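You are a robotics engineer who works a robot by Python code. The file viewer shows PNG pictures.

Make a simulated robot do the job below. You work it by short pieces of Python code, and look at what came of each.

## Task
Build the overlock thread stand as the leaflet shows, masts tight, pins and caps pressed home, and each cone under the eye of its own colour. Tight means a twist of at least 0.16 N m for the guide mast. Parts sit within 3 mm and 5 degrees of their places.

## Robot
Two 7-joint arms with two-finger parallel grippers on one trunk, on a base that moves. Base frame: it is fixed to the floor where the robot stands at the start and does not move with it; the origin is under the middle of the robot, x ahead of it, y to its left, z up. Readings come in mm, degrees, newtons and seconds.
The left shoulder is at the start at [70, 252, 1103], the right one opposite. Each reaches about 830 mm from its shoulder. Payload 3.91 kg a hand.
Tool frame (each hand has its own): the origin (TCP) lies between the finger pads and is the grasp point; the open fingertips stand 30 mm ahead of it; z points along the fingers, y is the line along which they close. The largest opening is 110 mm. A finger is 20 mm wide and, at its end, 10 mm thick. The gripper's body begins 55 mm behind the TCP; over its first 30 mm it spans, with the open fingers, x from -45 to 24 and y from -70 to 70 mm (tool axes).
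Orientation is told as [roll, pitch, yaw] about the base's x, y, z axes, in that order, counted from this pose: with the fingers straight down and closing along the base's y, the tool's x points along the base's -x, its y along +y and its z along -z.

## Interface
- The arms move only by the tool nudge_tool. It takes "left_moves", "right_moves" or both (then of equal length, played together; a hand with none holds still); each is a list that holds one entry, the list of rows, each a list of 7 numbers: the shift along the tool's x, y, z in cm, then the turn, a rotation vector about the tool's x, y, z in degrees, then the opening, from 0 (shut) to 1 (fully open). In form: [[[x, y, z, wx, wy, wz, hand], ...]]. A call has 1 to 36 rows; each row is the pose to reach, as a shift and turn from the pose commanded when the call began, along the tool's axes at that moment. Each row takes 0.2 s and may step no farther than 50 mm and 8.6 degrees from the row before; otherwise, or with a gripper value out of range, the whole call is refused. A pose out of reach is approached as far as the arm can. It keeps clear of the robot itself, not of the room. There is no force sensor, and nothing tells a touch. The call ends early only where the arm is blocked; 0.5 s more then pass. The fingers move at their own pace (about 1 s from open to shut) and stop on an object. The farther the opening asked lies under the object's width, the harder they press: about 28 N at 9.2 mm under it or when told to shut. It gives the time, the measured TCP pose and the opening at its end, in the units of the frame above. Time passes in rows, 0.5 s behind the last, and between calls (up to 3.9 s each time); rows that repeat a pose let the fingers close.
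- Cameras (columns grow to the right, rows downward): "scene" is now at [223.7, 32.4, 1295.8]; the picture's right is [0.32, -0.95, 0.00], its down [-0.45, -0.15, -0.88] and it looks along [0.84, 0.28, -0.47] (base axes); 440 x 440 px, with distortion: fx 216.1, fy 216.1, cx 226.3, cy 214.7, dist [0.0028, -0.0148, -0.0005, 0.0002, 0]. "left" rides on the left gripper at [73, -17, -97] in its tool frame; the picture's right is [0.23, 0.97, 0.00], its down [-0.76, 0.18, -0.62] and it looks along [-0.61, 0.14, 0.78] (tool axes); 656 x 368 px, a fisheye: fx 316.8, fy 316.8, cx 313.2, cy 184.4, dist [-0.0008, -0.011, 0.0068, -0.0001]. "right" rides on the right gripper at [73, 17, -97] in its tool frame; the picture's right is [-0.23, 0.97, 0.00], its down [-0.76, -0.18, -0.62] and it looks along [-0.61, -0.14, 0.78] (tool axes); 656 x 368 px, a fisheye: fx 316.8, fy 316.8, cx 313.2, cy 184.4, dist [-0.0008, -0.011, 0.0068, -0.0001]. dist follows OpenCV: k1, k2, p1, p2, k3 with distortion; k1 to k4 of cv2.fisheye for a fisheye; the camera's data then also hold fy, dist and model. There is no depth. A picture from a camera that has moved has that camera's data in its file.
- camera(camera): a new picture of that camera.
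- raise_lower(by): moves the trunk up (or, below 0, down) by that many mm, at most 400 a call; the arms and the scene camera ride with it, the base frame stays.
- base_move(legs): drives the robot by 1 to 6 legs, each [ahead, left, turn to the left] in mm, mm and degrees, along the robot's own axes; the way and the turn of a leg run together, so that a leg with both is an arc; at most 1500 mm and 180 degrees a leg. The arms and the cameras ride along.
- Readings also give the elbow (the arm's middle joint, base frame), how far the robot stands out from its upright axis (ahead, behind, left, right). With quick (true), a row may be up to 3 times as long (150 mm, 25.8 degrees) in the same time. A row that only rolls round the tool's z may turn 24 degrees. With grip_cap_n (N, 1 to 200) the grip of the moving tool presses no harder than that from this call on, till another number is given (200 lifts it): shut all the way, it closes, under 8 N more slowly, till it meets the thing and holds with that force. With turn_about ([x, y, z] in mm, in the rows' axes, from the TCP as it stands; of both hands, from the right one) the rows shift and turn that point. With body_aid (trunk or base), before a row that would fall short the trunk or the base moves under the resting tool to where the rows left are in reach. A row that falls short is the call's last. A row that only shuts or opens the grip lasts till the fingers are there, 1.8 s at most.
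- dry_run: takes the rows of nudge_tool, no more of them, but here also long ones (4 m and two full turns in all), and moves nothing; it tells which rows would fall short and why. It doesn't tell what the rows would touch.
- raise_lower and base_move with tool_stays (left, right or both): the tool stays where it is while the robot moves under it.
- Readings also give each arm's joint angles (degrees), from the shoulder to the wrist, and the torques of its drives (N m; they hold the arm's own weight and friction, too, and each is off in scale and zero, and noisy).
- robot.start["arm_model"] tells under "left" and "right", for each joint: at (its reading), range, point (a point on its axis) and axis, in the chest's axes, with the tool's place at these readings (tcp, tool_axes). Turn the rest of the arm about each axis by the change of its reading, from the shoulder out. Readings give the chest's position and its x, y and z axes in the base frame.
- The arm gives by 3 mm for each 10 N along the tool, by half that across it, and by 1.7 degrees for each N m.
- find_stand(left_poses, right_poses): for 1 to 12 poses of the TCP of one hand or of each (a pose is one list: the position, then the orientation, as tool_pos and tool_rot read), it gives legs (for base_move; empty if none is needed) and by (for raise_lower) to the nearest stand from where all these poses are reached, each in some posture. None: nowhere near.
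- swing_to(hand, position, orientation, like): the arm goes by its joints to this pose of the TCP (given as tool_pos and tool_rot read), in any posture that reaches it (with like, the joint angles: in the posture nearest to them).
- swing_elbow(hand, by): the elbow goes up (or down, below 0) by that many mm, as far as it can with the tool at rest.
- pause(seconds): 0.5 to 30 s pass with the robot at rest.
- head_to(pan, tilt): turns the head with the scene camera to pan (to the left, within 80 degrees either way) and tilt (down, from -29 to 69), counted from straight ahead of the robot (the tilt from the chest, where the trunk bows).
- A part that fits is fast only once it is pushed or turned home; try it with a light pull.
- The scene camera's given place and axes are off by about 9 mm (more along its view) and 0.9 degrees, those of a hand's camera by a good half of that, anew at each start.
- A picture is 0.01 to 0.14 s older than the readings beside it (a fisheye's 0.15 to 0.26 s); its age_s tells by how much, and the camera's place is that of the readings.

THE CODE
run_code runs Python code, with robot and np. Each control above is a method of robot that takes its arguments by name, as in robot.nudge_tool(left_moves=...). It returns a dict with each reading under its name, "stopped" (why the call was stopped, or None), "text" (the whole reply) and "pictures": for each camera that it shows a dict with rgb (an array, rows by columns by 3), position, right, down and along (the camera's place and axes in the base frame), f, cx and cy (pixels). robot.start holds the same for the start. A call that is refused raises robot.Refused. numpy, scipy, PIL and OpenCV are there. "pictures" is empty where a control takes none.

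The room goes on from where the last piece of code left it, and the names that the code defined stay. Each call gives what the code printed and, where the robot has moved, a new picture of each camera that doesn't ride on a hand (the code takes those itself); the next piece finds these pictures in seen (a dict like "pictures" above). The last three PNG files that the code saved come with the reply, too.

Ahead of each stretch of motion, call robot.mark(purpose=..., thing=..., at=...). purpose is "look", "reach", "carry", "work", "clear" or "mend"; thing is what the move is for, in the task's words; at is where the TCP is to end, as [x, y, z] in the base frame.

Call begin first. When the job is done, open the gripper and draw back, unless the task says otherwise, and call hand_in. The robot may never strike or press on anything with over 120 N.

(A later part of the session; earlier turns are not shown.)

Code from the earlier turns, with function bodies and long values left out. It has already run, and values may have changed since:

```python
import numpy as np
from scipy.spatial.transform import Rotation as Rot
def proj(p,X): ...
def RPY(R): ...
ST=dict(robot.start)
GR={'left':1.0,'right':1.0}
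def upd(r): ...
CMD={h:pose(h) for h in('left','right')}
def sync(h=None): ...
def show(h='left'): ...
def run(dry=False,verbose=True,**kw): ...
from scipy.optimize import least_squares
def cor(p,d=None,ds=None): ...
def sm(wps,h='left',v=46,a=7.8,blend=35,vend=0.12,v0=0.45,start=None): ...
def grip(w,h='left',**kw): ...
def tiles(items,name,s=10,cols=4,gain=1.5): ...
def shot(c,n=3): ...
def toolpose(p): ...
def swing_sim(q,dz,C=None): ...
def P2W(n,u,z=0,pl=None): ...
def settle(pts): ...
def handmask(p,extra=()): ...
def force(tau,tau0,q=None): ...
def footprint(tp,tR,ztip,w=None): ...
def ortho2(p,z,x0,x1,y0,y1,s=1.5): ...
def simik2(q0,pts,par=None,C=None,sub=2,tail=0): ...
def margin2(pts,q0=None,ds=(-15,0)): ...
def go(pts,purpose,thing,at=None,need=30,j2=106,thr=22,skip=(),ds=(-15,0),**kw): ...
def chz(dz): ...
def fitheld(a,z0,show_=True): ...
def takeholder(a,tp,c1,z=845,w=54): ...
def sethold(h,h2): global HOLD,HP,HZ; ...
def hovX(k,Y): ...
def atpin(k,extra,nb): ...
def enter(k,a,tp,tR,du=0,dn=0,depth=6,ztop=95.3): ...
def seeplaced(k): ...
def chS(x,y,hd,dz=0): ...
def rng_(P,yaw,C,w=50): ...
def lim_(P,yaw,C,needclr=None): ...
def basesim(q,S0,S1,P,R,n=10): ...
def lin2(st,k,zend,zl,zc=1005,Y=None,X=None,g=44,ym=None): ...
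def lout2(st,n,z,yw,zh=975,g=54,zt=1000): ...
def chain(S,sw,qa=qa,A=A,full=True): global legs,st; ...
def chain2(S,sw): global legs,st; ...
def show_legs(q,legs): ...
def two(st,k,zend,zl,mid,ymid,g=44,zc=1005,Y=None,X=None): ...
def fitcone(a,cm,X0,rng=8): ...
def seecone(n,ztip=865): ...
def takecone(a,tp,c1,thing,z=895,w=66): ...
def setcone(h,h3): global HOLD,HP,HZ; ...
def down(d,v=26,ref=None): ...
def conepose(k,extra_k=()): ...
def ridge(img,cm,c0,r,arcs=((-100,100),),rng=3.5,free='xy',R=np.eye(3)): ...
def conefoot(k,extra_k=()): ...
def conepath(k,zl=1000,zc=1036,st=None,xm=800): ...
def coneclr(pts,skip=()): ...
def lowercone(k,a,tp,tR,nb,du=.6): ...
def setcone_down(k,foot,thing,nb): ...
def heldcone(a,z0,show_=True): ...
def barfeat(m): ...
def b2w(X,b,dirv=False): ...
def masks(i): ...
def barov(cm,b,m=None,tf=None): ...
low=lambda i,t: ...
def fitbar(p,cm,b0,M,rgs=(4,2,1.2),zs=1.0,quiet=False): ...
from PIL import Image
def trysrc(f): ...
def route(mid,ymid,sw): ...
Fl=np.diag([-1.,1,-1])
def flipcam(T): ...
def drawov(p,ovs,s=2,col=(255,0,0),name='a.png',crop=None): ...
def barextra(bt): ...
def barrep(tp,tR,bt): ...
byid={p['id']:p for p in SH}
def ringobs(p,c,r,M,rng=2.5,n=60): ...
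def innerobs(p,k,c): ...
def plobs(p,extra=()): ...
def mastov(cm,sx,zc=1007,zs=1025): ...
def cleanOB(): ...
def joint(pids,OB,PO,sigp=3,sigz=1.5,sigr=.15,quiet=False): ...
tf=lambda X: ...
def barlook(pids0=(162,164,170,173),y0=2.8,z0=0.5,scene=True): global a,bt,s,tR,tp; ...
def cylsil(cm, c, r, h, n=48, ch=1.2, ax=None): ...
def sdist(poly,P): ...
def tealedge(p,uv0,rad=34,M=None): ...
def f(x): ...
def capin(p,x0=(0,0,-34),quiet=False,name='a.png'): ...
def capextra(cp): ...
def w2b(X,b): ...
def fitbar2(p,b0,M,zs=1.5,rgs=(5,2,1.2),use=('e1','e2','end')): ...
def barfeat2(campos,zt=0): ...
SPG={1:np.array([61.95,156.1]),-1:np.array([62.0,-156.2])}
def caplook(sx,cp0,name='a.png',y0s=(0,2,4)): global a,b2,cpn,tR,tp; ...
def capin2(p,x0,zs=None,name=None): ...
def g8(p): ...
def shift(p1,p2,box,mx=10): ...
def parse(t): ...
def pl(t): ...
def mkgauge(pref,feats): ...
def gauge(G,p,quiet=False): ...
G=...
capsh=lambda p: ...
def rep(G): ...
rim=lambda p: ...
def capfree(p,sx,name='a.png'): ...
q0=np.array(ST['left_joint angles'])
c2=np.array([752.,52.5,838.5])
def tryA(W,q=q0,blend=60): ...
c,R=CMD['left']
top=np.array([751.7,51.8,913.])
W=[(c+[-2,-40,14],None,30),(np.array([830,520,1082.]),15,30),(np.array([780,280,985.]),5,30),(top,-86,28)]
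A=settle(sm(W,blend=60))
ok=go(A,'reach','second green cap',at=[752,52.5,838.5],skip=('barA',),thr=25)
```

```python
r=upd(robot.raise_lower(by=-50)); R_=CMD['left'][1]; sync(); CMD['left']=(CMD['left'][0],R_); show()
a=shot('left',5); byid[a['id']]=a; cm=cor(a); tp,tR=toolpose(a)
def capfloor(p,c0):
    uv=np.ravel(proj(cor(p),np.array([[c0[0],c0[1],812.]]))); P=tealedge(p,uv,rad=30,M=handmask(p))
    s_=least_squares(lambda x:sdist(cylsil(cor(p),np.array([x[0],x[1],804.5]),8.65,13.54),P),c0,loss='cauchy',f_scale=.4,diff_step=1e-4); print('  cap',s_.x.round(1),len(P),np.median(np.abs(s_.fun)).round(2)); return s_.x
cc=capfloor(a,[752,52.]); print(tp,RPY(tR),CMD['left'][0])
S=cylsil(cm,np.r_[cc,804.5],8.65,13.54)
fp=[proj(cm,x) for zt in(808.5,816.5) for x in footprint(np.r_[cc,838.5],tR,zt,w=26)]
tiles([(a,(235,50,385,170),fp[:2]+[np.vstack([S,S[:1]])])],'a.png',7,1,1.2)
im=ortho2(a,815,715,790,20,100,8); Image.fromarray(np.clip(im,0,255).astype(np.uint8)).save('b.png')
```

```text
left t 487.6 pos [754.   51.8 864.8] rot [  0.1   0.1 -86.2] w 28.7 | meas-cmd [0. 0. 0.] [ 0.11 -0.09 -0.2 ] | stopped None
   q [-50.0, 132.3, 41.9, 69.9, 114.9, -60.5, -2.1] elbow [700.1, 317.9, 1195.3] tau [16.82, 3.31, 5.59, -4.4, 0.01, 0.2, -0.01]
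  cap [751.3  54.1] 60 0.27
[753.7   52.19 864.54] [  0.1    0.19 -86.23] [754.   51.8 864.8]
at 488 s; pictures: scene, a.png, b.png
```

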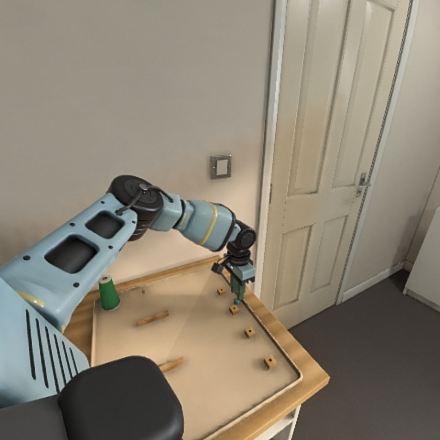

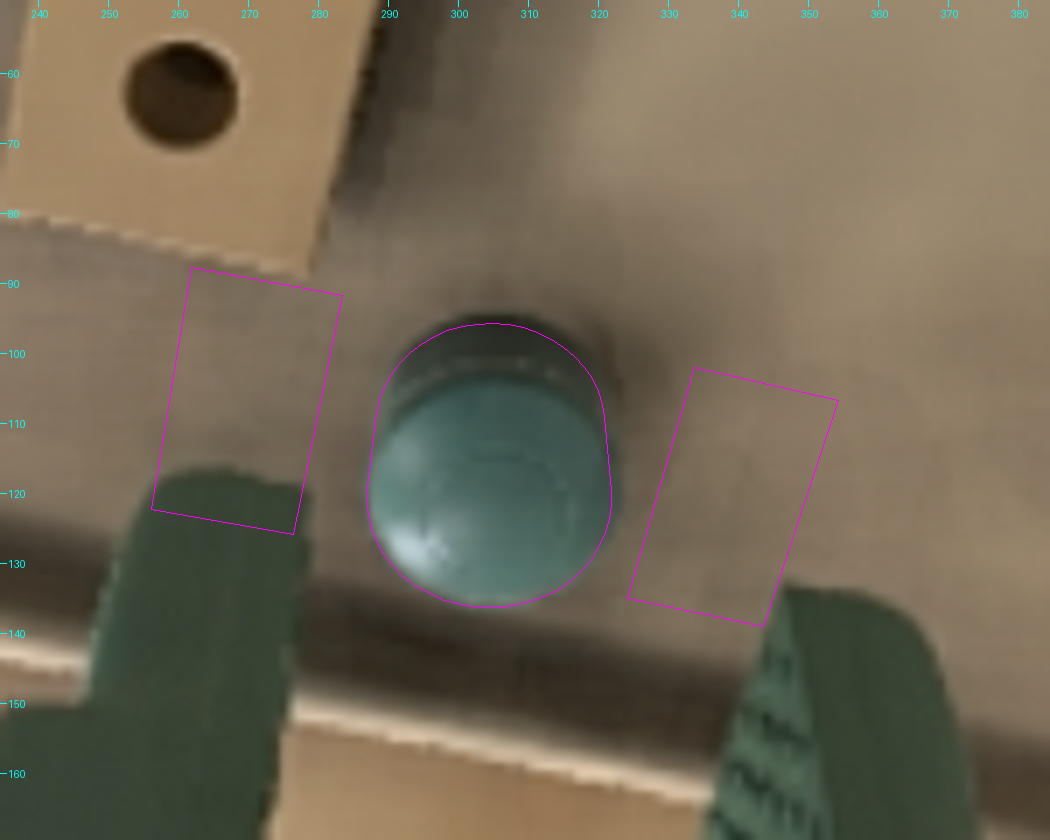

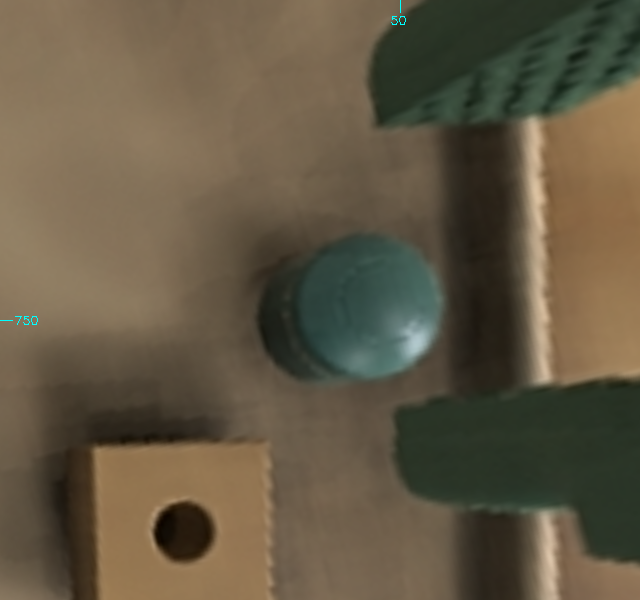

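```python
c,R=CMD['left']; tau0=np.array(ST['left_joint torques']); c2=c+[-2.0,1.3,-26.0]
pts=settle(sm([(c+[-2.0,1.3,-9],None,26,12),(c2,None,26,16)],vend=.15,blend=3))
r=run(left=pts); print(force(ST['left_joint torques'],tau0))
a=shot('left',5); byid[a['id']]=a; cm=cor(a); tp,tR=toolpose(a)
cc=capfloor(a,[751.4,54.2]); print(tp,'cap in hand',Fl@tR.T@(np.r_[cc,804.5]-tp))
tiles([(a,(235,70,385,190),None)],'a.png',6,1,1.2)
```

```text
left t 488.9 pos [750.5  52.8 838.3] rot [  0.1   0.2 -86.2] w 25.6 | meas-cmd [-1.5 -0.3 -0.5] [ 0.21 -0.09 -0.2 ] | stopped None
   q [-53.4, 133.1, 41.9, 68.8, 114.9, -57.7, -2.2] elbow [699.8, 315.1, 1182.7] tau [16.71, 1.47, 5.55, -3.77, -0.14, 0.2, 0.05]
[ 0.37  1.09 -0.18]
  cap [751.1  54.8] 60 0.53
[750.99  53.6  838.34] cap in hand [ -1.05   0.09 -33.84]
at 489 s; pictures: scene, a.png
```

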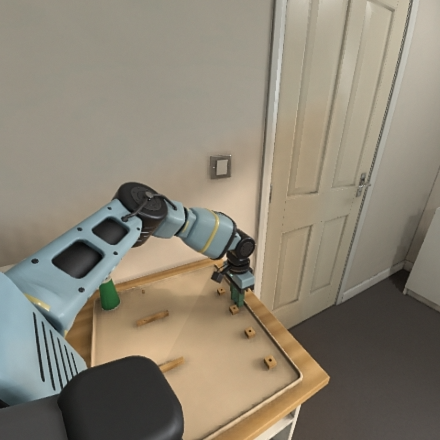

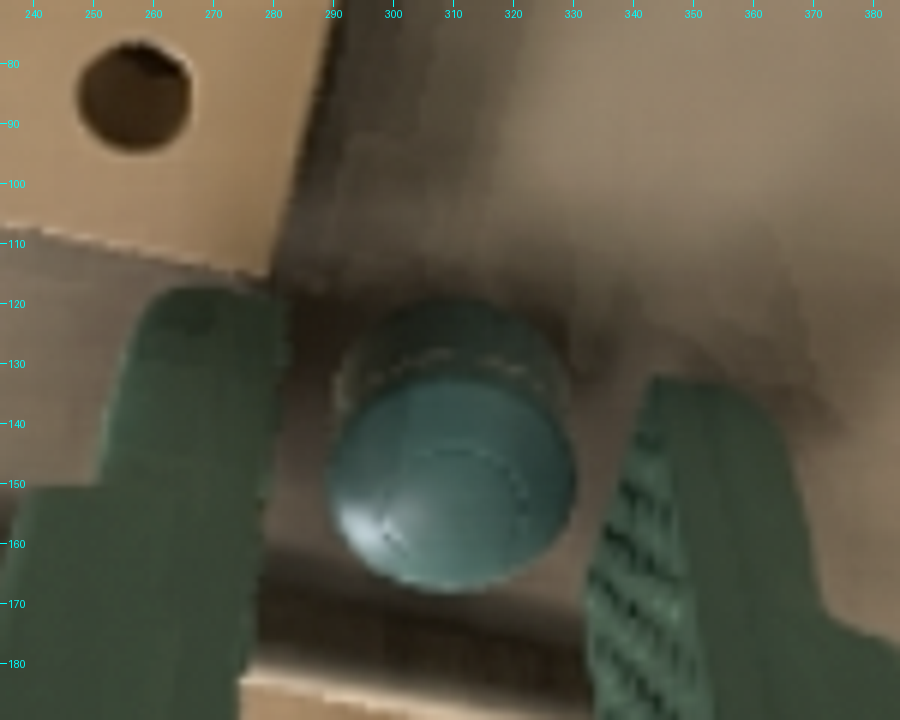

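```python
r=grip(6)
a=shot('left',5); byid[a['id']]=a; P_grip2=a
cp2=capin2(a,np.array([-1.1,0.1,-34.0]))
robot.mark(purpose='carry',thing='second green cap',at=[897.3,592,1050])
r=upd(robot.raise_lower(by=50)); R_=CMD['left'][1]; sync(); CMD['left']=(CMD['left'][0],R_); GR['left']=6/110; show(); print(ST['chest position'],GR)
a=shot('left',5); byid[a['id']]=a; cp2b=capin2(a,cp2)
c,R=CMD['left']; yw=5.5
off=Rot.from_euler('z',yw,degrees=True).as_matrix()@np.array([cp2b[0],cp2b[1],0])
tg=P2W(*SPG[-1])-off; tg[2]=1025+22+34.0-2.5; tg[:2]+=(-1.0,-2.5); print(tg)
B=settle(sm([(c+[5,25,60],-78,None,35),(np.array([830,330,1075.]),-25,None),(np.array([tg[0]-6,tg[1]-70,1090.]),yw,None),(tg,yw,None)],blend=60))
show_legs(np.array(ST['left_joint angles']),[('B',B)]); print(margin2(B))
tiles([(x,(270,95,360,185),None) for x in(P_grip2,a)],'a.png',6,2,1.3)
```

```text
left t 489.5 pos [750.5  52.9 838.3] rot [  0.1   0.1 -86.3] w 17.3 | meas-cmd [-1.5 -0.2 -0.5] [ 0.11 -0.09 -0.3 ] | stopped None
   q [-53.4, 133.1, 41.9, 68.8, 114.9, -57.7, -2.2] elbow [699.8, 315.1, 1182.7] tau [17.25, 1.91, 5.49, -3.77, -0.09, 0.11, -0.01]
  cap in hand [ -0.48   0.16 -34.  ] dr 0.32 18 0.11
left t 490.7 pos [749.6  52.5 887.8] rot [  0.    0.2 -86.3] w 17.3 | meas-cmd [0. 0. 0.] [ 0.2   0.01 -0.3 ] | stopped None
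   q [-65.6, 136.7, 45.0, 60.5, 117.3, -59.1, -6.0] elbow [676.1, 315.1, 1223.0] tau [17.71, 0.72, 4.86, -3.78, -0.16, -0.02, 0.07]
[153.3, 441.9, 1219.5] {'left': 0.05454545454545454, 'right': 1.0}
  cap in hand [ -0.53   0.19 -34.  ] dr 0.3 22 0.29
[ 895.52  589.3  1078.5 ]
   B rows 18 clr 0 J2>57 lim [6, 12, 45, 47, 0] end [ -48.   57.   95.   87.   75. -114.   39.]
[(3, 57, 75), (0, 57, 75)]
at 491 s; pictures: scene, a.png
```

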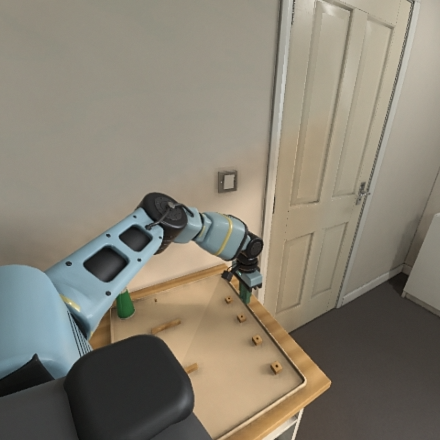

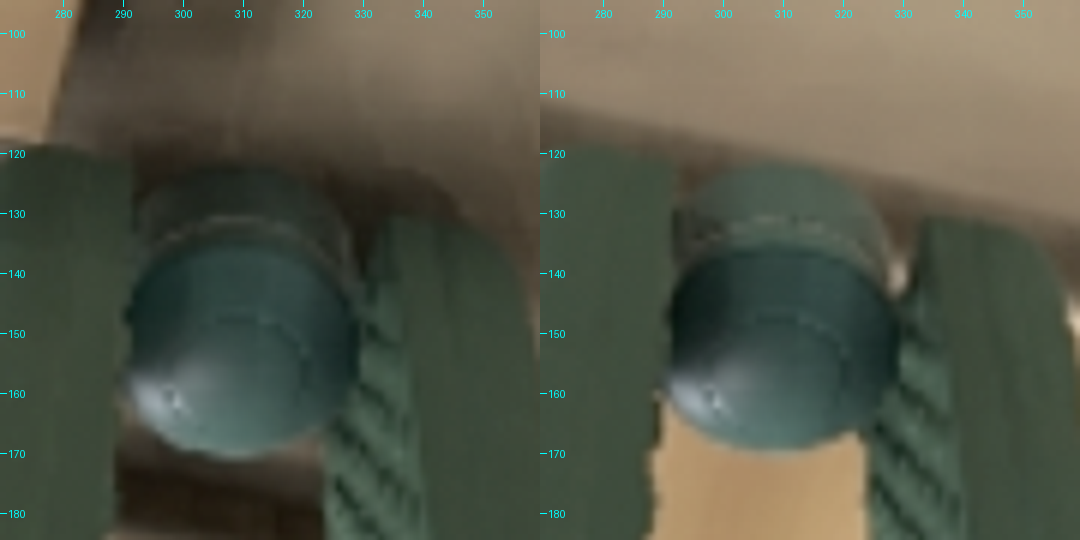

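```python
q0=np.array(ST['left_joint angles'])
for mid,ym in(((760,170,975),-50),((765,190,1000),-30),((765,190,1000),-86)):
  for sw in(80,110):
    A=sm([(c+[2,15,45],None,None,35),(np.array(mid,float),ym,None)],blend=30,vend=.3)
    B=settle(sm([(np.array([850,400,1085.]),(ym+yw)/2+10,None),(np.array([tg[0]-5,tg[1]-50,1088.]),yw,None),(tg,yw,None)],start=A[-1][:2],blend=60))
    print(mid,ym,sw); show_legs(q0,[('A',A),('s',sw),('B',B)])
```

```text
(760, 170, 975) -50 80
   A rows 8 clr 184 J2>116 lim [5, 12, 52, 47, 51] end [-34. 116.  28.  92. 107. -64.  38.]
   swing 80 [-26. 138.  -2.  92. 138. -44.  22.]
   B rows 13 clr 215 J2>130 lim [46, 12, 44, 26, 54] end [ 46. 133. -77.  87. 136. -61.  25.]
(760, 170, 975) -50 110
   A rows 8 clr 184 J2>116 lim [5, 12, 52, 47, 51] end [-34. 116.  28.  92. 107. -64.  38.]
   swing 110 [-27. 147. -12.  92. 158. -38.   9.]
   B rows 13 clr 217 J2>133 lim [44, 3, 44, 11, 55] end [ 43. 133. -77.  87. 138. -60.  23.]
(765, 190, 1000) -30 80
   A rows 10 clr 177 J2>112 lim [6, 12, 49, 47, 47] end [-25. 113.  24.  95. 106. -68.  57.]
   swing 80 [-18. 132.  -2.  95. 130. -49.  46.]
   B rows 13 clr 212 J2>126 lim [54, 15, 43, 31, 52] end [ 50. 132. -77.  87. 132. -63.  27.]
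(765, 190, 1000) -30 110
   A rows 10 clr 177 J2>112 lim [6, 12, 49, 47, 47] end [-25. 113.  24.  95. 106. -68.  57.]
   swing 110 [-21. 145. -13.  95. 153. -41.  30.]
   B rows 13 clr 215 J2>132 lim [51, 5, 43, 15, 54] end [ 46. 133. -77.  87. 136. -61.  25.]
(765, 190, 1000) -86 80
   A rows 7 clr 167 J2>109 lim [5, 12, 49, 47, 43] end [-30. 110.  31.  95. 102. -72.   2.]
   swing 80 [-19. 127.   3.  95. 123. -53.  -6.]
   B rows 16 clr 211 J2>122 lim [53, 14, 43, 28, 53] end [ 47. 133. -77.  87. 135. -62.  26.]
(765, 190, 1000) -86 110
   A rows 7 clr 167 J2>109 lim [5, 12, 49, 47, 43] end [-30. 110.  31.  95. 102. -72.   2.]
   swing 110 [-19. 137.  -7.  95. 139. -45. -16.]
   B rows 16 clr 217 J2>132 lim [52, 11, 43, 23, 55] end [ 44. 133. -77.  87. 138. -60.  24.]
at 491 s; pictures: none, as the robot has not moved
```

```python
A=sm([(c+[2,15,45],None,None,35),(np.array([760,170,975.]),-50,None)],blend=30,vend=.3)
ok=go(A,'carry','second green cap',at=[896.5,592,1049],skip=('barA',))
if ok:
    r=upd(robot.swing_elbow(hand='left',by=85)); show()
    B=settle(sm([(np.array([850,400,1085.]),-12,None),(np.array([tg[0]-5,tg[1]-50,1088.]),yw,None),(tg,yw,None)],blend=60))
    ok=go(B,'carry','second green cap',at=[896.5,592,1049],skip=('barA',),j2=115)
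if ok:
    w=caplook(-1,cp2b); drawov(a,[a['E']],2,name='b.png')
```

```text
margins [(176, 114, 104), (185, 116, 107)]
rows 8 err 0.0 q [-36. 115.  31.  92. 105. -66.  38.] elbow [ 723.  453. 1284.] {'leaf_arm': (180, 7)}
left t 492.8 pos [759.4 170.2 974.9] rot [ -0.1   0.1 -50.2] w 17.3 | meas-cmd [-0.6  0.2 -0.1] [ 0.01  0.14 -0.2 ] | stopped None
   q [-35.9, 115.0, 31.2, 91.3, 105.6, -65.8, 38.0] elbow [724.1, 450.9, 1286.6] tau [11.76, 8.27, 6.76, -3.16, 0.0, 0.1, -0.01]
left t 494.3 pos [759.3 170.6 975.6] rot [  0.3   0.  -50.2] w 17.3 | meas-cmd [-0.7  0.6  0.6] [ 0.19 -0.23 -0.2 ] | stopped None
   q [-26.6, 135.0, 0.9, 91.4, 133.2, -46.1, 25.2] elbow [677.7, 389.8, 1365.0] tau [13.83, 7.68, 3.85, -4.93, -0.19, 0.1, 0.04]
  margins [(211, 122, 132), (216, 128, 135)]
rows 13 err 0.0 q [ 37. 134. -77.  87. 145. -57.  20.] elbow [ 628.  638. 1415.] {'leaf_arm': (223, 11)}
left t 497.3 pos [ 895.7  589.2 1079.2] rot [ 0.2 -0.1  5.3] w 17.3 | meas-cmd [ 0.18 -0.1   0.7 ] [ 0.21 -0.08 -0.2 ] | stopped None
   q [45.5, 133.0, -76.4, 86.5, 135.9, -61.3, 24.8] elbow [624.1, 661.0, 1399.6] tau [-1.26, 15.78, 4.59, -5.51, -0.11, 0.23, -0.01]
  cap in hand [ -0.49   0.04 -34.  ] dr 0.27 27 0.11
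  locate2 211 n 127 [ 1.34  3.11 -0.51  0.02 -0.03  0.05]
  bar [ 880.18  748.58 1014.96  -84.44] {'e1': 83, 'e2': 83, 'end': 11} med 0.15
  cap rim (plate) [  62.78 -155.81  228.64] z 1045.3 hole [  61.46 -154.76  198.28] | off spigot by plate [0.78 0.39] cap-hole [ 1.32 -1.05] rpy [ 0.22 -0.12  5.34]
at 497 s; pictures: scene, a.png, b.png
```

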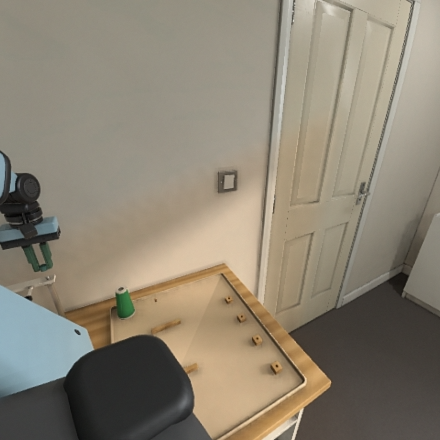

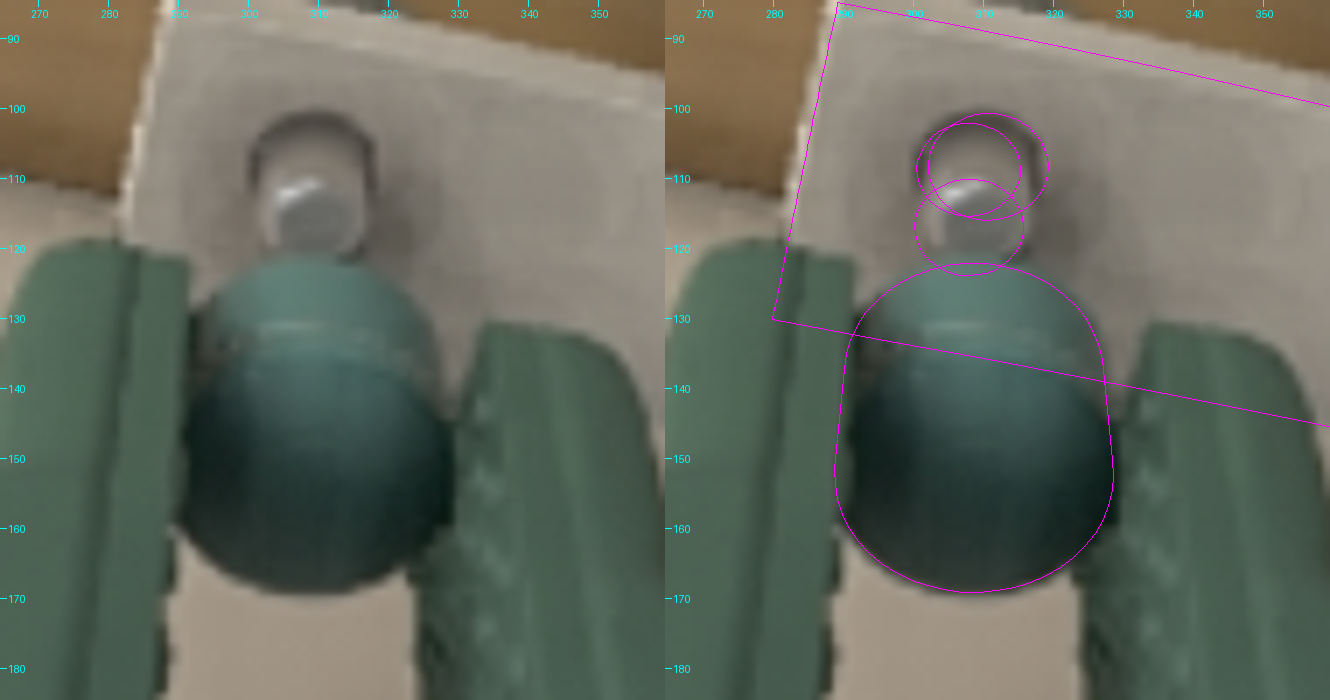

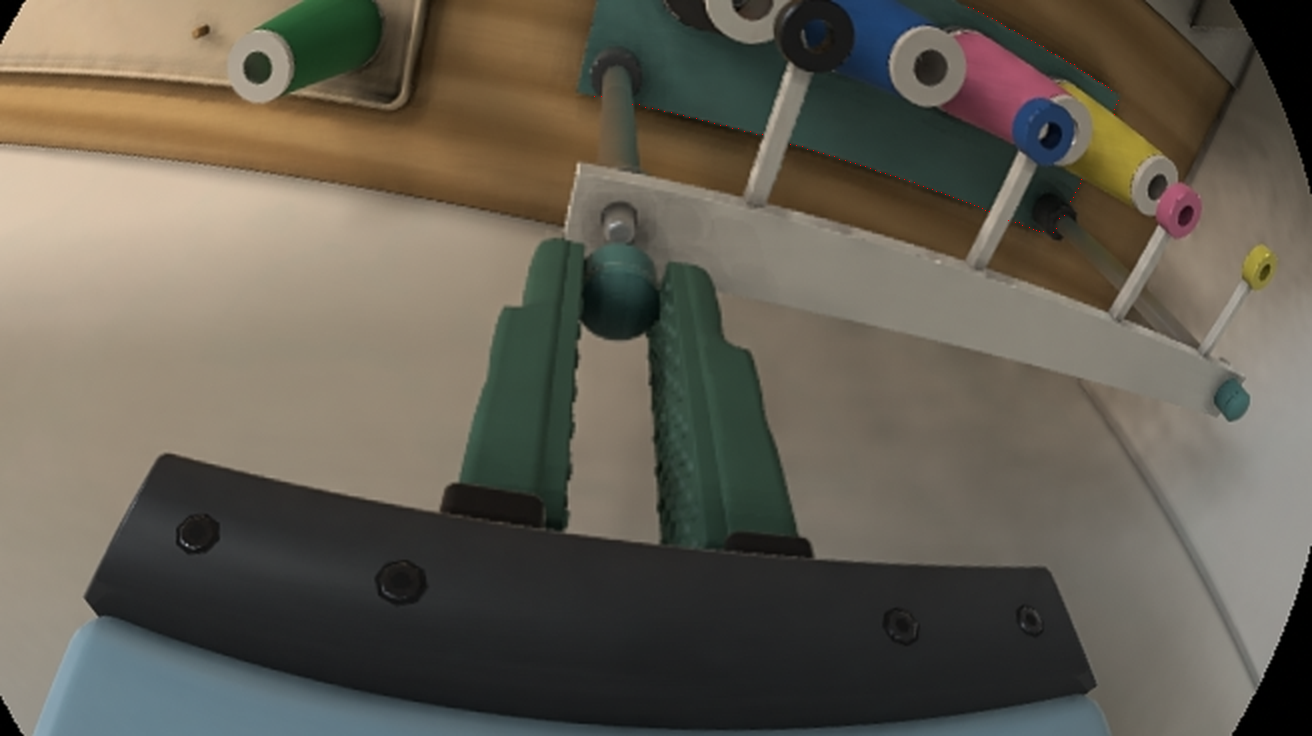

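```python
SPG[-1]=np.array([61.9,-155.8])
tauC=np.array(ST['left_joint torques'])
F,e=down([-0.6,0.3,-17.0],v=12); show(); tauC=(tauC+np.array(ST['left_joint torques']))/2
w=caplook(-1,cp2b)
```

```text
F [ 0.37  0.24 -1.03] short by 1.3 z 1063.5 None
left t 498.6 pos [ 895.3  589.4 1063.5] rot [ 0.2 -0.1  5.3] w 17.3 | meas-cmd [ 0.38 -0.2   2.  ] [ 0.21 -0.08 -0.2 ] | stopped None
   q [46.0, 131.8, -77.9, 87.1, 135.2, -59.2, 25.2] elbow [629.7, 661.5, 1392.4] tau [-1.1, 15.23, 4.4, -5.59, -0.18, 0.22, 0.07]
  cap in hand [ -0.49   0.06 -34.  ] dr 0.27 25 0.13
  locate2 212 n 143 [ 0.7   3.22  0.55  0.03 -0.02  0.01]
  bar [ 879.59  750.4  1015.77  -84.45] {'e1': 75, 'e2': 81, 'end': 10} med 0.15
  cap rim (plate) [  61.99 -154.9   213.  ] z 1029.7 hole [  61.01 -152.9   199.09] | off spigot by plate [0.09 0.9 ] cap-hole [ 0.98 -2.  ] rpy [ 0.2  -0.13  5.29]
at 499 s; pictures: scene, a.png
```

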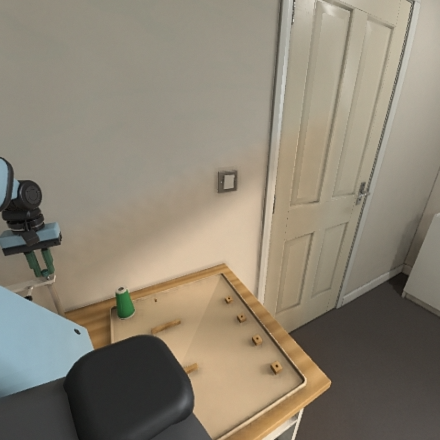

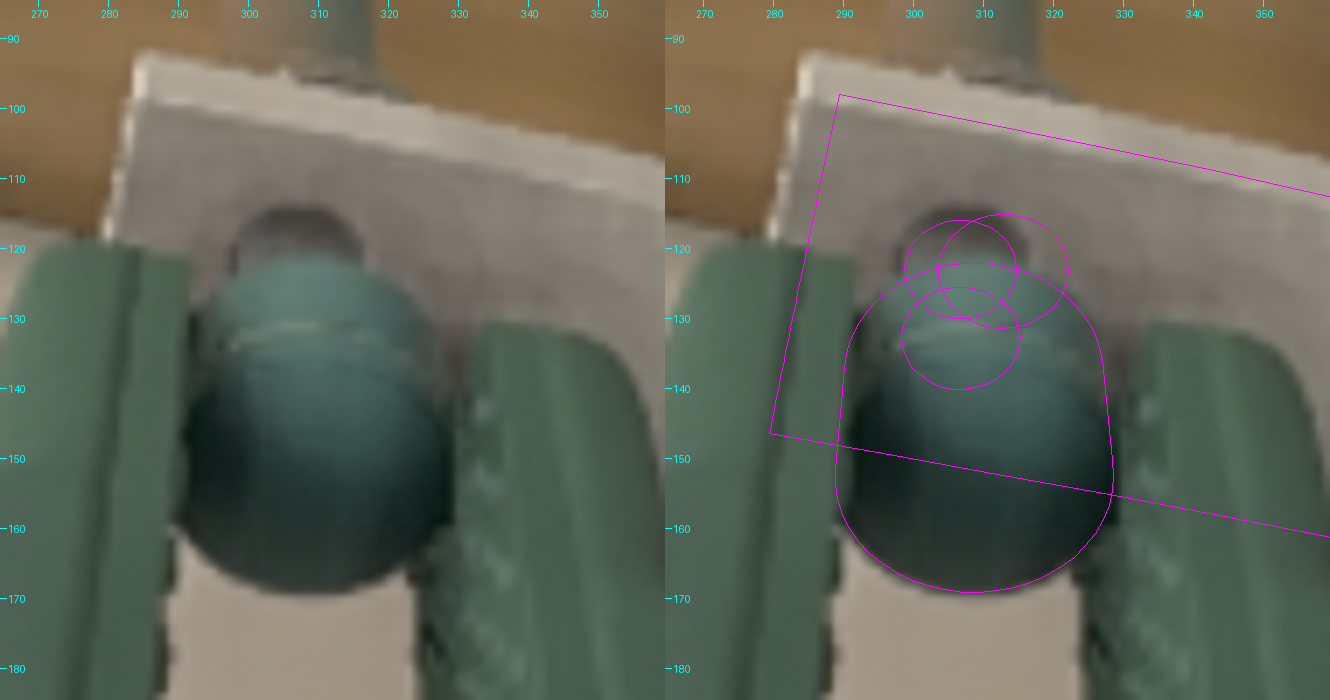

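```python
robot.mark(purpose='work',thing='second green cap',at=[896,592,1049])
F,e=down([0,-0.55,-8.0],v=5); show()
w=caplook(-1,cp2b); Q0=a; drawov(a,[],2,name='b.png')
```

```text
F [-0.46  0.36  0.26] short by -0.4 z 1055.1 None
left t 499.5 pos [ 895.   589.2 1055.1] rot [ 0.2 -0.1  5.3] w 17.3 | meas-cmd [0.08 0.15 1.6 ] [ 0.21 -0.08 -0.2 ] | stopped None
   q [46.1, 131.0, -78.5, 87.2, 134.9, -58.3, 25.4] elbow [628.6, 662.2, 1388.2] tau [-1.78, 15.59, 4.29, -5.45, -0.18, 0.18, 0.01]
  cap in hand [ -0.44   0.17 -34.  ] dr 0.24 27 0.17
  locate2 213 n 143 [ 1.14  3.7  -0.53  0.01 -0.03  0.08]
  bar [ 880.14  747.05 1015.21  -84.41] {'e1': 70, 'e2': 86, 'end': 10} med 0.18
  cap rim (plate) [  62.44 -155.18  204.41] z 1021.1 hole [  61.33 -156.29  198.53] | off spigot by plate [0.54 0.62] cap-hole [1.11 1.11] rpy [ 0.21 -0.1   5.35]
at 500 s; pictures: scene, a.png, b.png
```

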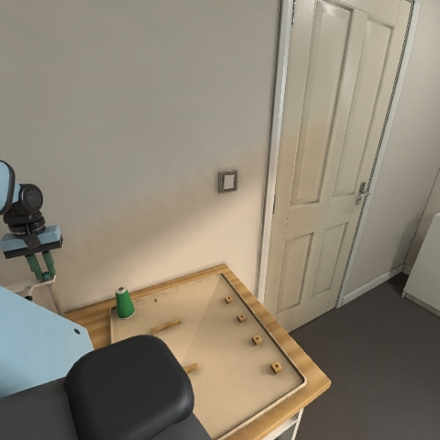

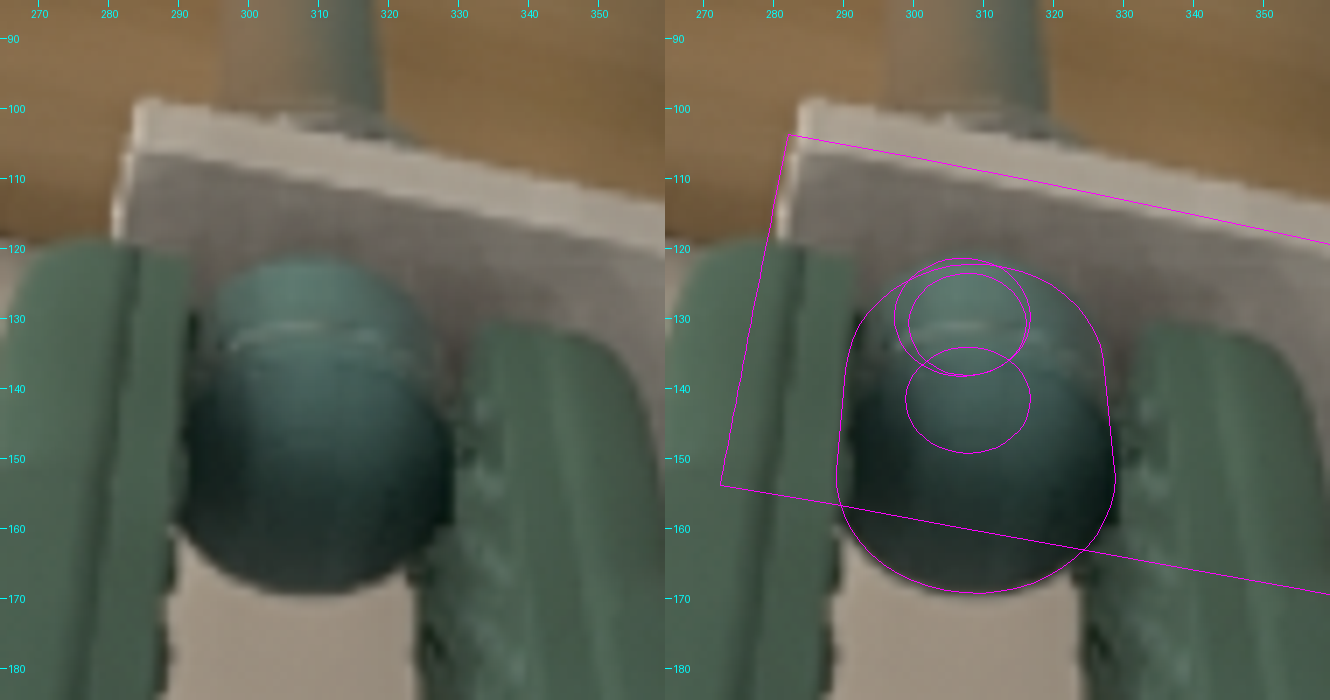

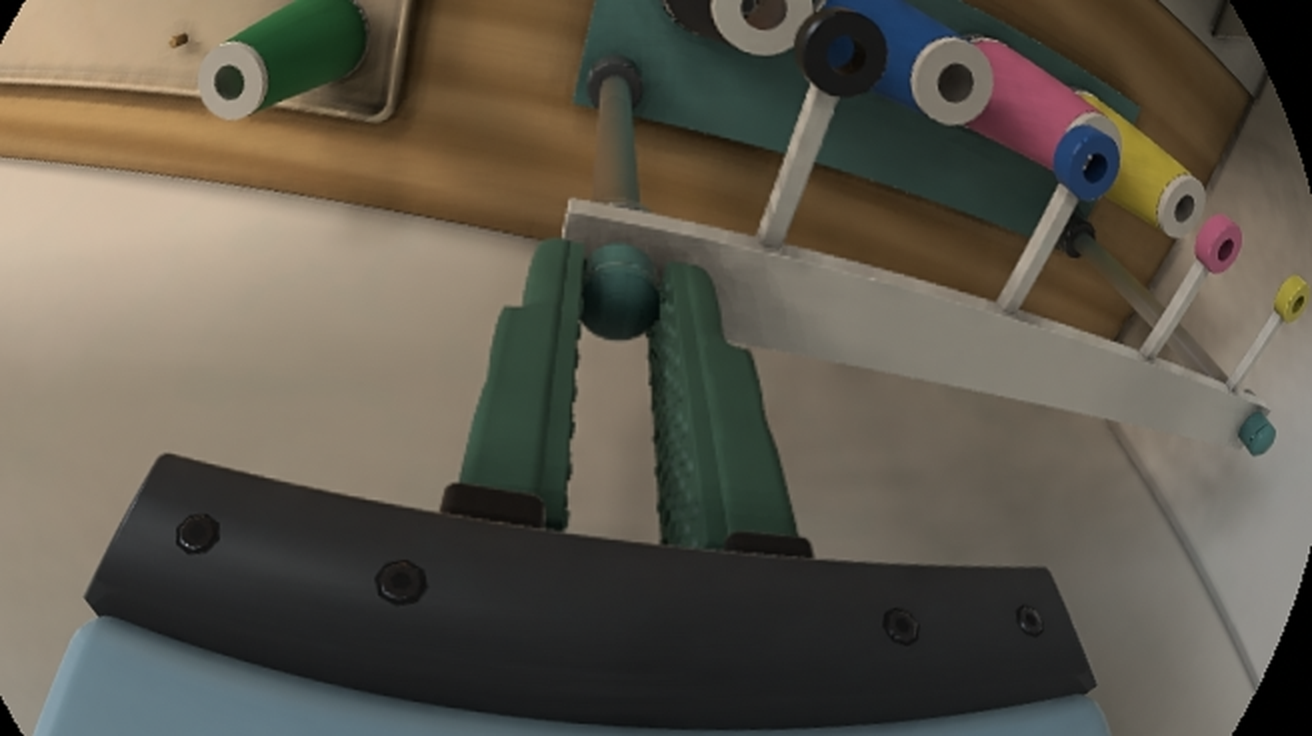

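```python
G4=mkgauge(Q0,[((116,40,17,17),910),((190,53,14,12),810),((307,40,15,14),826),((287,105,10,8),1012),((386,120,13,10),1012),((505,153,13,10),1012),((476,41,16,16),930),((421,28,16,16),1015),((609,122,12,13),1015),((628,216,10,11),1025)])
capsh2=lambda p: shift(Q0,p,(296,159,322,175),10)
def rep2():
    p,g_=rep(G4); cs_=capsh2(p); print('    cap shift',cs_,'rim above bar ~',round(5.88+g_[2]+cs_[1]/1.29,2)); return p,g_
for k in range(5):
    c,R=CMD['left']; c2=c+[-.05,-.05,-2.4]
    r=run(left=[(c2,R,GR['left'])]*2,verbose=False); p,g_=rep2()
```

```text
cmd 1051.1 z 1052.7 w 17.3 F [-0.7  1.1 -0.5]
  gauge 214 [-0.44  0.06 -2.59 -0.01 -0.03  0.02] n 10 res 0.08
    cap shift (0.08, 0.02, 1.0) rim above bar ~ 3.3
cmd 1048.7 z 1050.5 w 17.3 F [-0.4  0.5 -0.4]
  gauge 215 [-0.53 -0.22 -3.91 -0.02 -0.02 -0.01] n 10 res 0.05
    cap shift (0.1, 0.05, 0.998) rim above bar ~ 2.01
cmd 1046.3 z 1050.1 w 17.3 F [-1.   0.6 -4.8]
  gauge 216 [-0.53 -0.23 -5.91  0.   -0.06 -0.01] n 10 res 0.11
    cap shift (-0.15, 0.21, 0.972) rim above bar ~ 0.14
cmd 1043.9 z 1050.2 w 17.3 F [-1.8  1.2 -7.7]
  gauge 217 [-0.08 -0.43 -5.61 -0.15 -0.1   0.03] n 10 res 0.16
    cap shift (-0.12, 0.1, 0.99) rim above bar ~ 0.35
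cmd 1041.5 z 1050.2 w 17.3 F [ -2.3   1.  -12.7]
  gauge 218 [-0.05 -0.44 -5.63 -0.18 -0.24  0.03] n 10 res 0.16
    cap shift (-0.11, 0.07, 0.991) rim above bar ~ 0.3
at 502 s; pictures: scene
```

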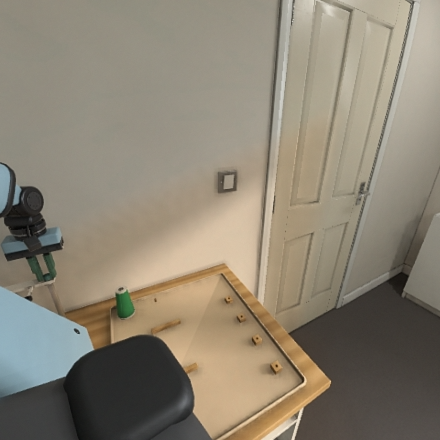

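```python
c,R=CMD['left']; g=GR['left']
r=run(left=[(c+[0,0,-2.2],R,g)]*2,verbose=False); p,g_=rep2()
r=run(left=[(np.r_[c[:2],zz],R,g) for zz in(1045,1049.5,1049.5)],verbose=False); p,g_=rep2()
if g_[2]<-5.0:
    r=run(left=[(np.r_[c[:2],1051.5],R,g)]*2,verbose=False); p,g_=rep2()
```

```text
cmd 1039.3 z 1050.1 w 17.3 F [ -1.5   1.1 -16.3]
  gauge 219 [-0.07 -0.43 -5.57 -0.15 -0.43  0.06] n 10 res 0.12
    cap shift (-0.17, 0.1, 0.991) rim above bar ~ 0.39
cmd 1049.5 z 1050.1 w 17.3 F [-3.1  0.2  1.5]
  gauge 220 [-0.02 -0.38 -5.66 -0.14 -0.2  -0.02] n 10 res 0.13
    cap shift (-0.21, 0.14, 0.991) rim above bar ~ 0.33
cmd 1051.5 z 1050.1 w 17.3 F [-3.1  0.7  6.2]
  gauge 221 [-0.07 -0.53 -5.54 -0.2  -0.13 -0.04] n 10 res 0.14
    cap shift (-0.17, 0.18, 0.989) rim above bar ~ 0.48
at 504 s; pictures: scene
```

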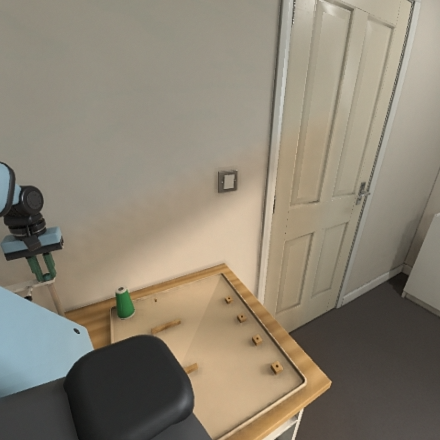

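```python
robot.mark(purpose='clear',thing='second green cap',at=[895,591,1075])
c,R=CMD['left']
pts=[(np.r_[c[:2],1049],R,32/110)]*2+[(np.r_[c[:2],zz],R,32/110) for zz in(1056,1066,1072,1073,1073)]
r=run(left=pts); p=shot('left',5); byid[p['id']]=p; P_c2=p
b2=capfree(p,-1,'a.png'); drawov(p,[],2,name='b.png')
```

```text
left t 505.5 pos [ 895.7  589.1 1075.8] rot [ 0.  -0.2  5.2] w 32.1 | meas-cmd [1.03 0.3  2.8 ] [ 0.02 -0.2  -0.3 ] | stopped None
   q [45.3, 132.8, -77.0, 86.9, 136.3, -60.2, 24.5] elbow [623.2, 659.3, 1400.5] tau [-1.69, 15.47, 4.36, -5.76, -0.07, 0.21, 0.01]
  locate2 222 n 138 [ 1.01  3.18 -1.6   0.03 -0.01  0.03]
  bar [ 880.06  747.79 1015.64  -84.45] {'e1': 81, 'e2': 82, 'end': 11} med 0.08
  hole [  61.24 -155.54  198.97] tcp [ 896.2  593.  1074. ]
at 505 s; pictures: scene, a.png, b.png
```

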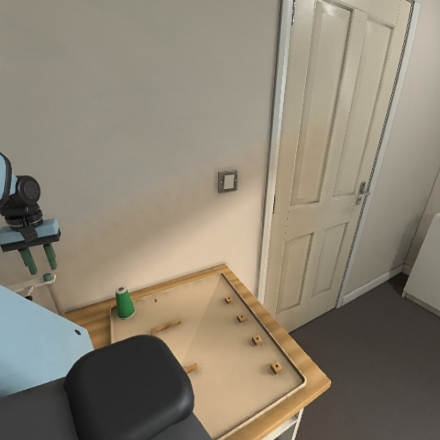

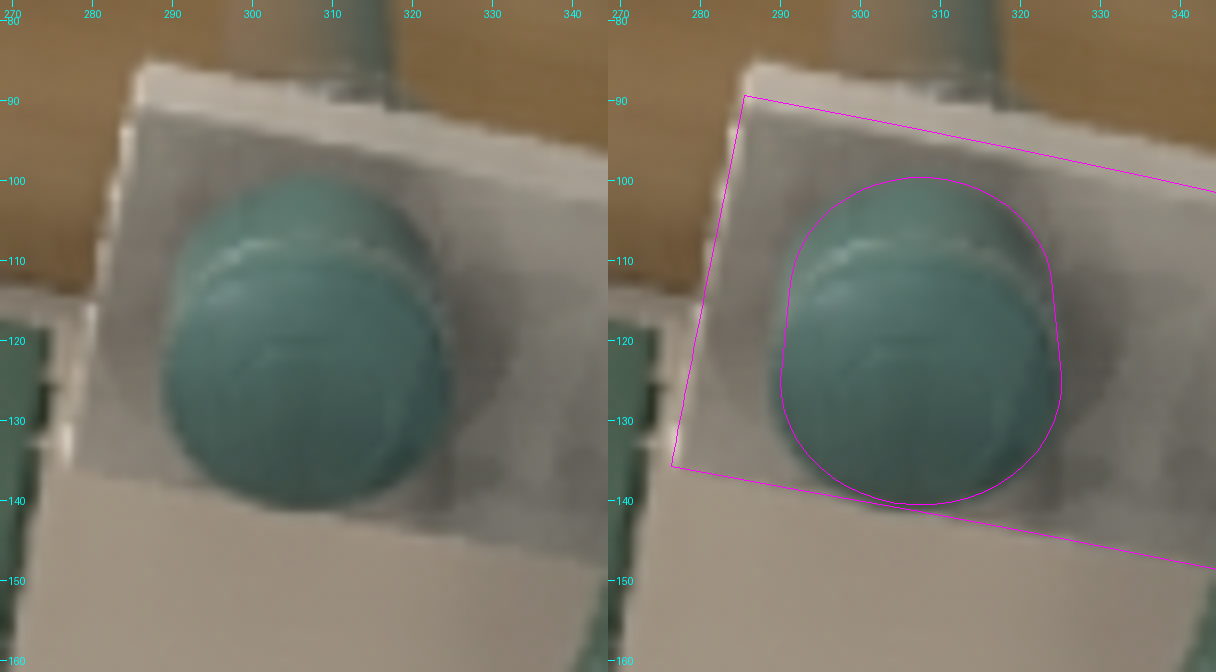

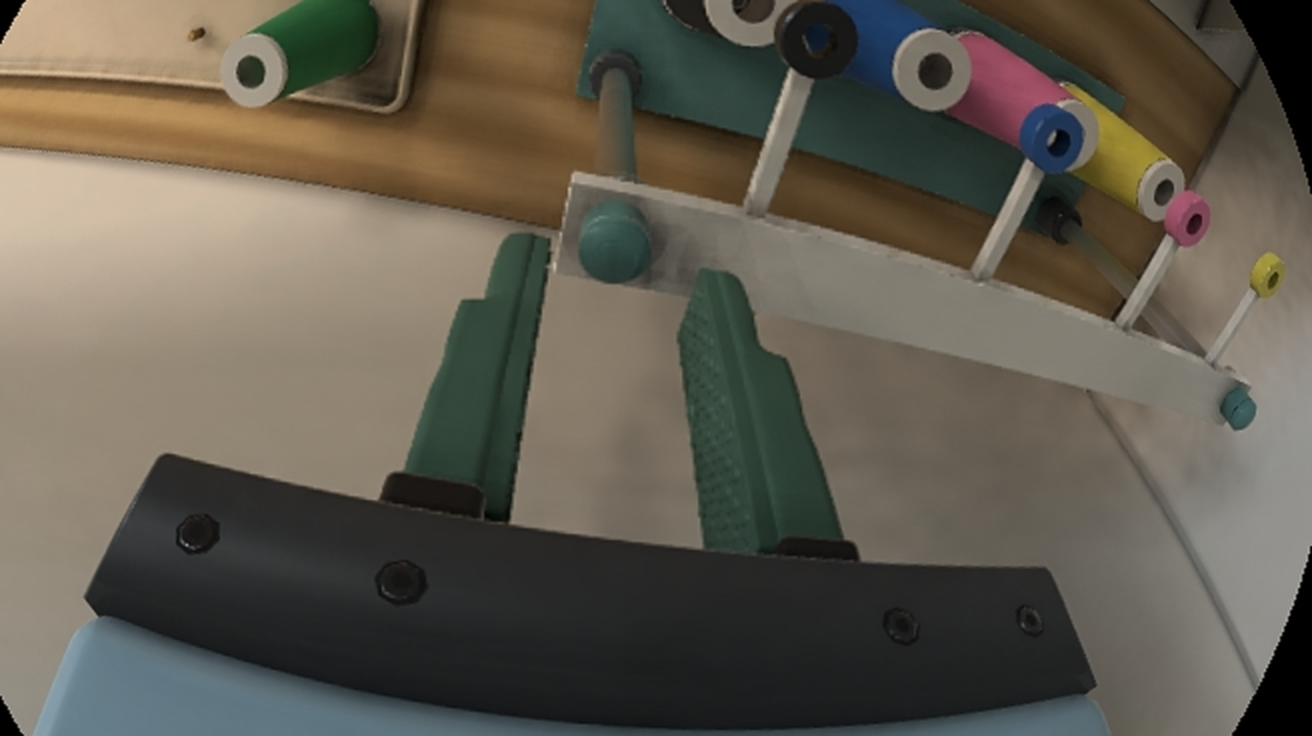

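```python
c,R=CMD['left']
t1=np.array([865.2,900.4,1046.0])
A=settle(sm([(c+[-3,25,12],None,32),(t1+[3,-25,40],5.5,30),(t1+[0,0,28],5.5,30,25),(t1,5.5,28,12)],blend=25))
ok=go(A,'reach','first green cap',skip=('barA','mastL','mastR'))
a=shot('left',5); byid[a['id']]=a; g_=gauge(G,a); print(capsh(a))
tiles([(x,(260,90,370,190),None) for x in(byid[190],a)],'a.png',6,2,1.4)
```

```text
margins [(154, 133, 131), (156, 132, 133)]
rows 13 err 0.0 q [  81.  132. -114.   45.  135.  -75.  -19.] elbow [ 599.  755. 1294.] {'leaf_arm': (158, 11)}
left t 508.1 pos [ 866.2  901.  1048.5] rot [-0.1 -0.1  5.6] w 28.3 | meas-cmd [1.  0.6 2.5] [-0.09 -0.11  0.1 ] | stopped None
   q [81.5, 131.9, -113.2, 43.2, 134.3, -76.4, -19.6] elbow [600.1, 754.1, 1291.5] tau [-11.15, 8.59, 3.54, -5.4, -0.16, 0.23, 0.12]
  gauge 223 [-0.69  1.22 -0.16 -0.32  0.44 -0.04] n 8 res 0.07
(-4.18, 1.65, 0.984)
at 508 s; pictures: scene, a.png
```

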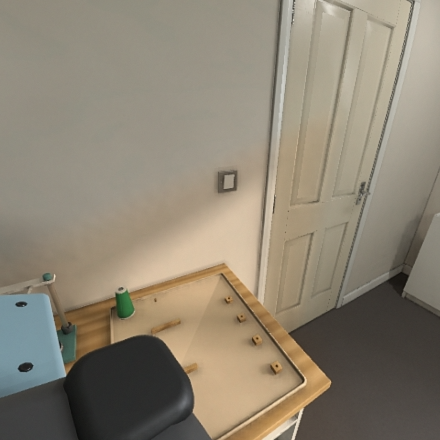

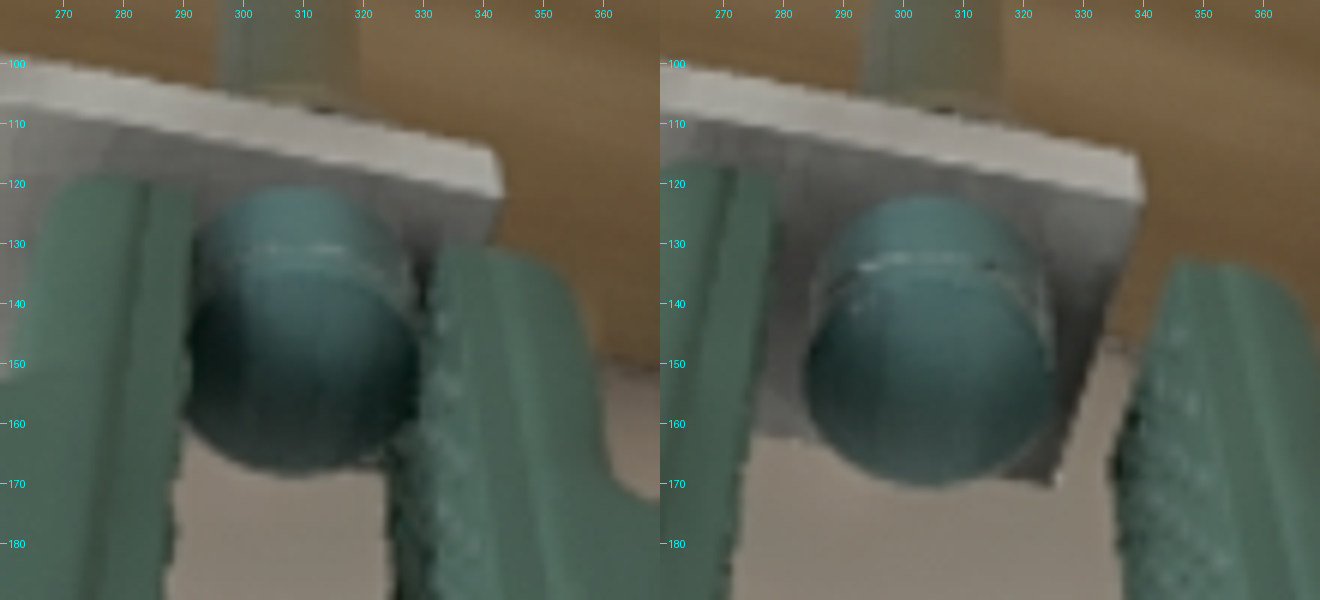

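```python
robot.mark(purpose='work',thing='first green cap',at=[866,901,1049])
c,R=CMD['left']; c2=c+[0.2,-1.2,0]
r=run(left=[(c2,R,24/110),(c2,R,6/110)],verbose=False); tauC=np.array(ST['left_joint torques']); pA,gA=rep(G); print(capsh(pA))
for dz in(3.0,5.0):
    r=run(left=[(c2+[0,0,dz],R,6/110)]*2,verbose=False); p,g_=rep(G); print(capsh(p))
    if g_[2]-gA[2]>1.0: break
```

```text
cmd 1046.0 z 1048.7 w 16.7 F [0. 0. 0.]
  gauge 224 [-0.9  -0.45 -1.15 -0.33  0.51 -0.01] n 8 res 0.11
(-1.46, 4.34, 0.984)
cmd 1049.0 z 1048.7 w 16.7 F [1.1 0.8 5. ]
  gauge 225 [-0.87 -0.44 -1.15 -0.4   0.6  -0.1 ] n 8 res 0.13
(-1.42, 4.33, 0.984)
cmd 1051.0 z 1055.4 w 16.7 F [-1.5 -0.2 -0.1]
  gauge 226 [-0.5  -0.21  1.43 -0.34  0.52 -0.01] n 8 res 0.15
(-1.66, 4.25, 0.984)
at 510 s; pictures: scene
```

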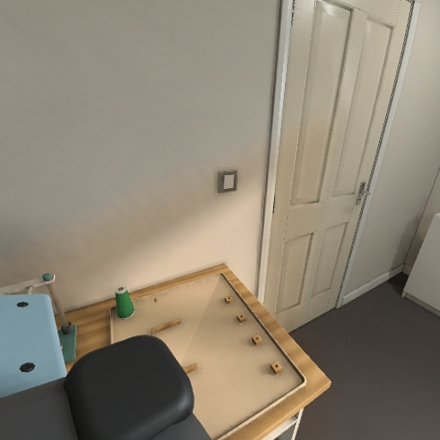

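```python
robot.mark(purpose='mend',thing='first green cap',at=[866,901,1048])
c,R=CMD['left']; g=6/110
r=run(left=[(np.r_[c[:2],zz],R,g) for zz in(1047,1043,1040,1038.8,1038.8)],verbose=False); p,g_=rep(G); print(capsh(p), 'cap z rel', round(g_[2]+capsh(p)[1]/1.29+1.45*g_[0],2),' (before the pull:',round(-1.15+4.34/1.29-1.45*.9,2),')')
```

```text
cmd 1038.8 z 1048.3 w 16.7 F [ -4.3   0.3 -16.4]
  gauge 227 [-0.78 -0.14 -1.38 -0.19  0.25  0.04] n 8 res 0.09
(-1.29, 4.34, 0.986) cap z rel 0.85  (before the pull: 0.91 )
at 511 s; pictures: scene
```

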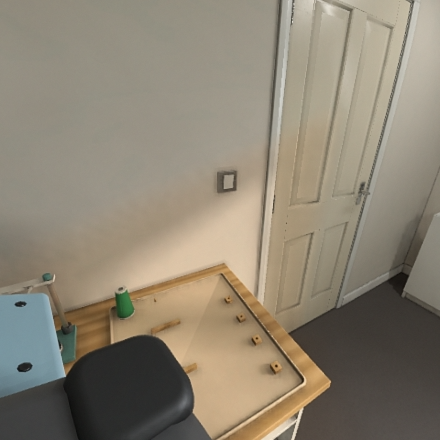

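```python
r=run(left=[(np.r_[c[:2],zz],R,g) for zz in(1044,1048.0,1048.8,1048.8)],verbose=False); p,g_=rep(G); print(capsh(p), 'cap z rel', round(g_[2]+capsh(p)[1]/1.29+1.45*g_[0],2))
```

```text
cmd 1048.8 z 1048.7 w 16.7 F [-2.8 -0.7  5.8]
  gauge 228 [-1.03 -0.51 -0.92 -0.42  0.51 -0.11] n 8 res 0.09
(-1.49, 4.38, 0.983) cap z rel 0.98
at 512 s; pictures: scene
```

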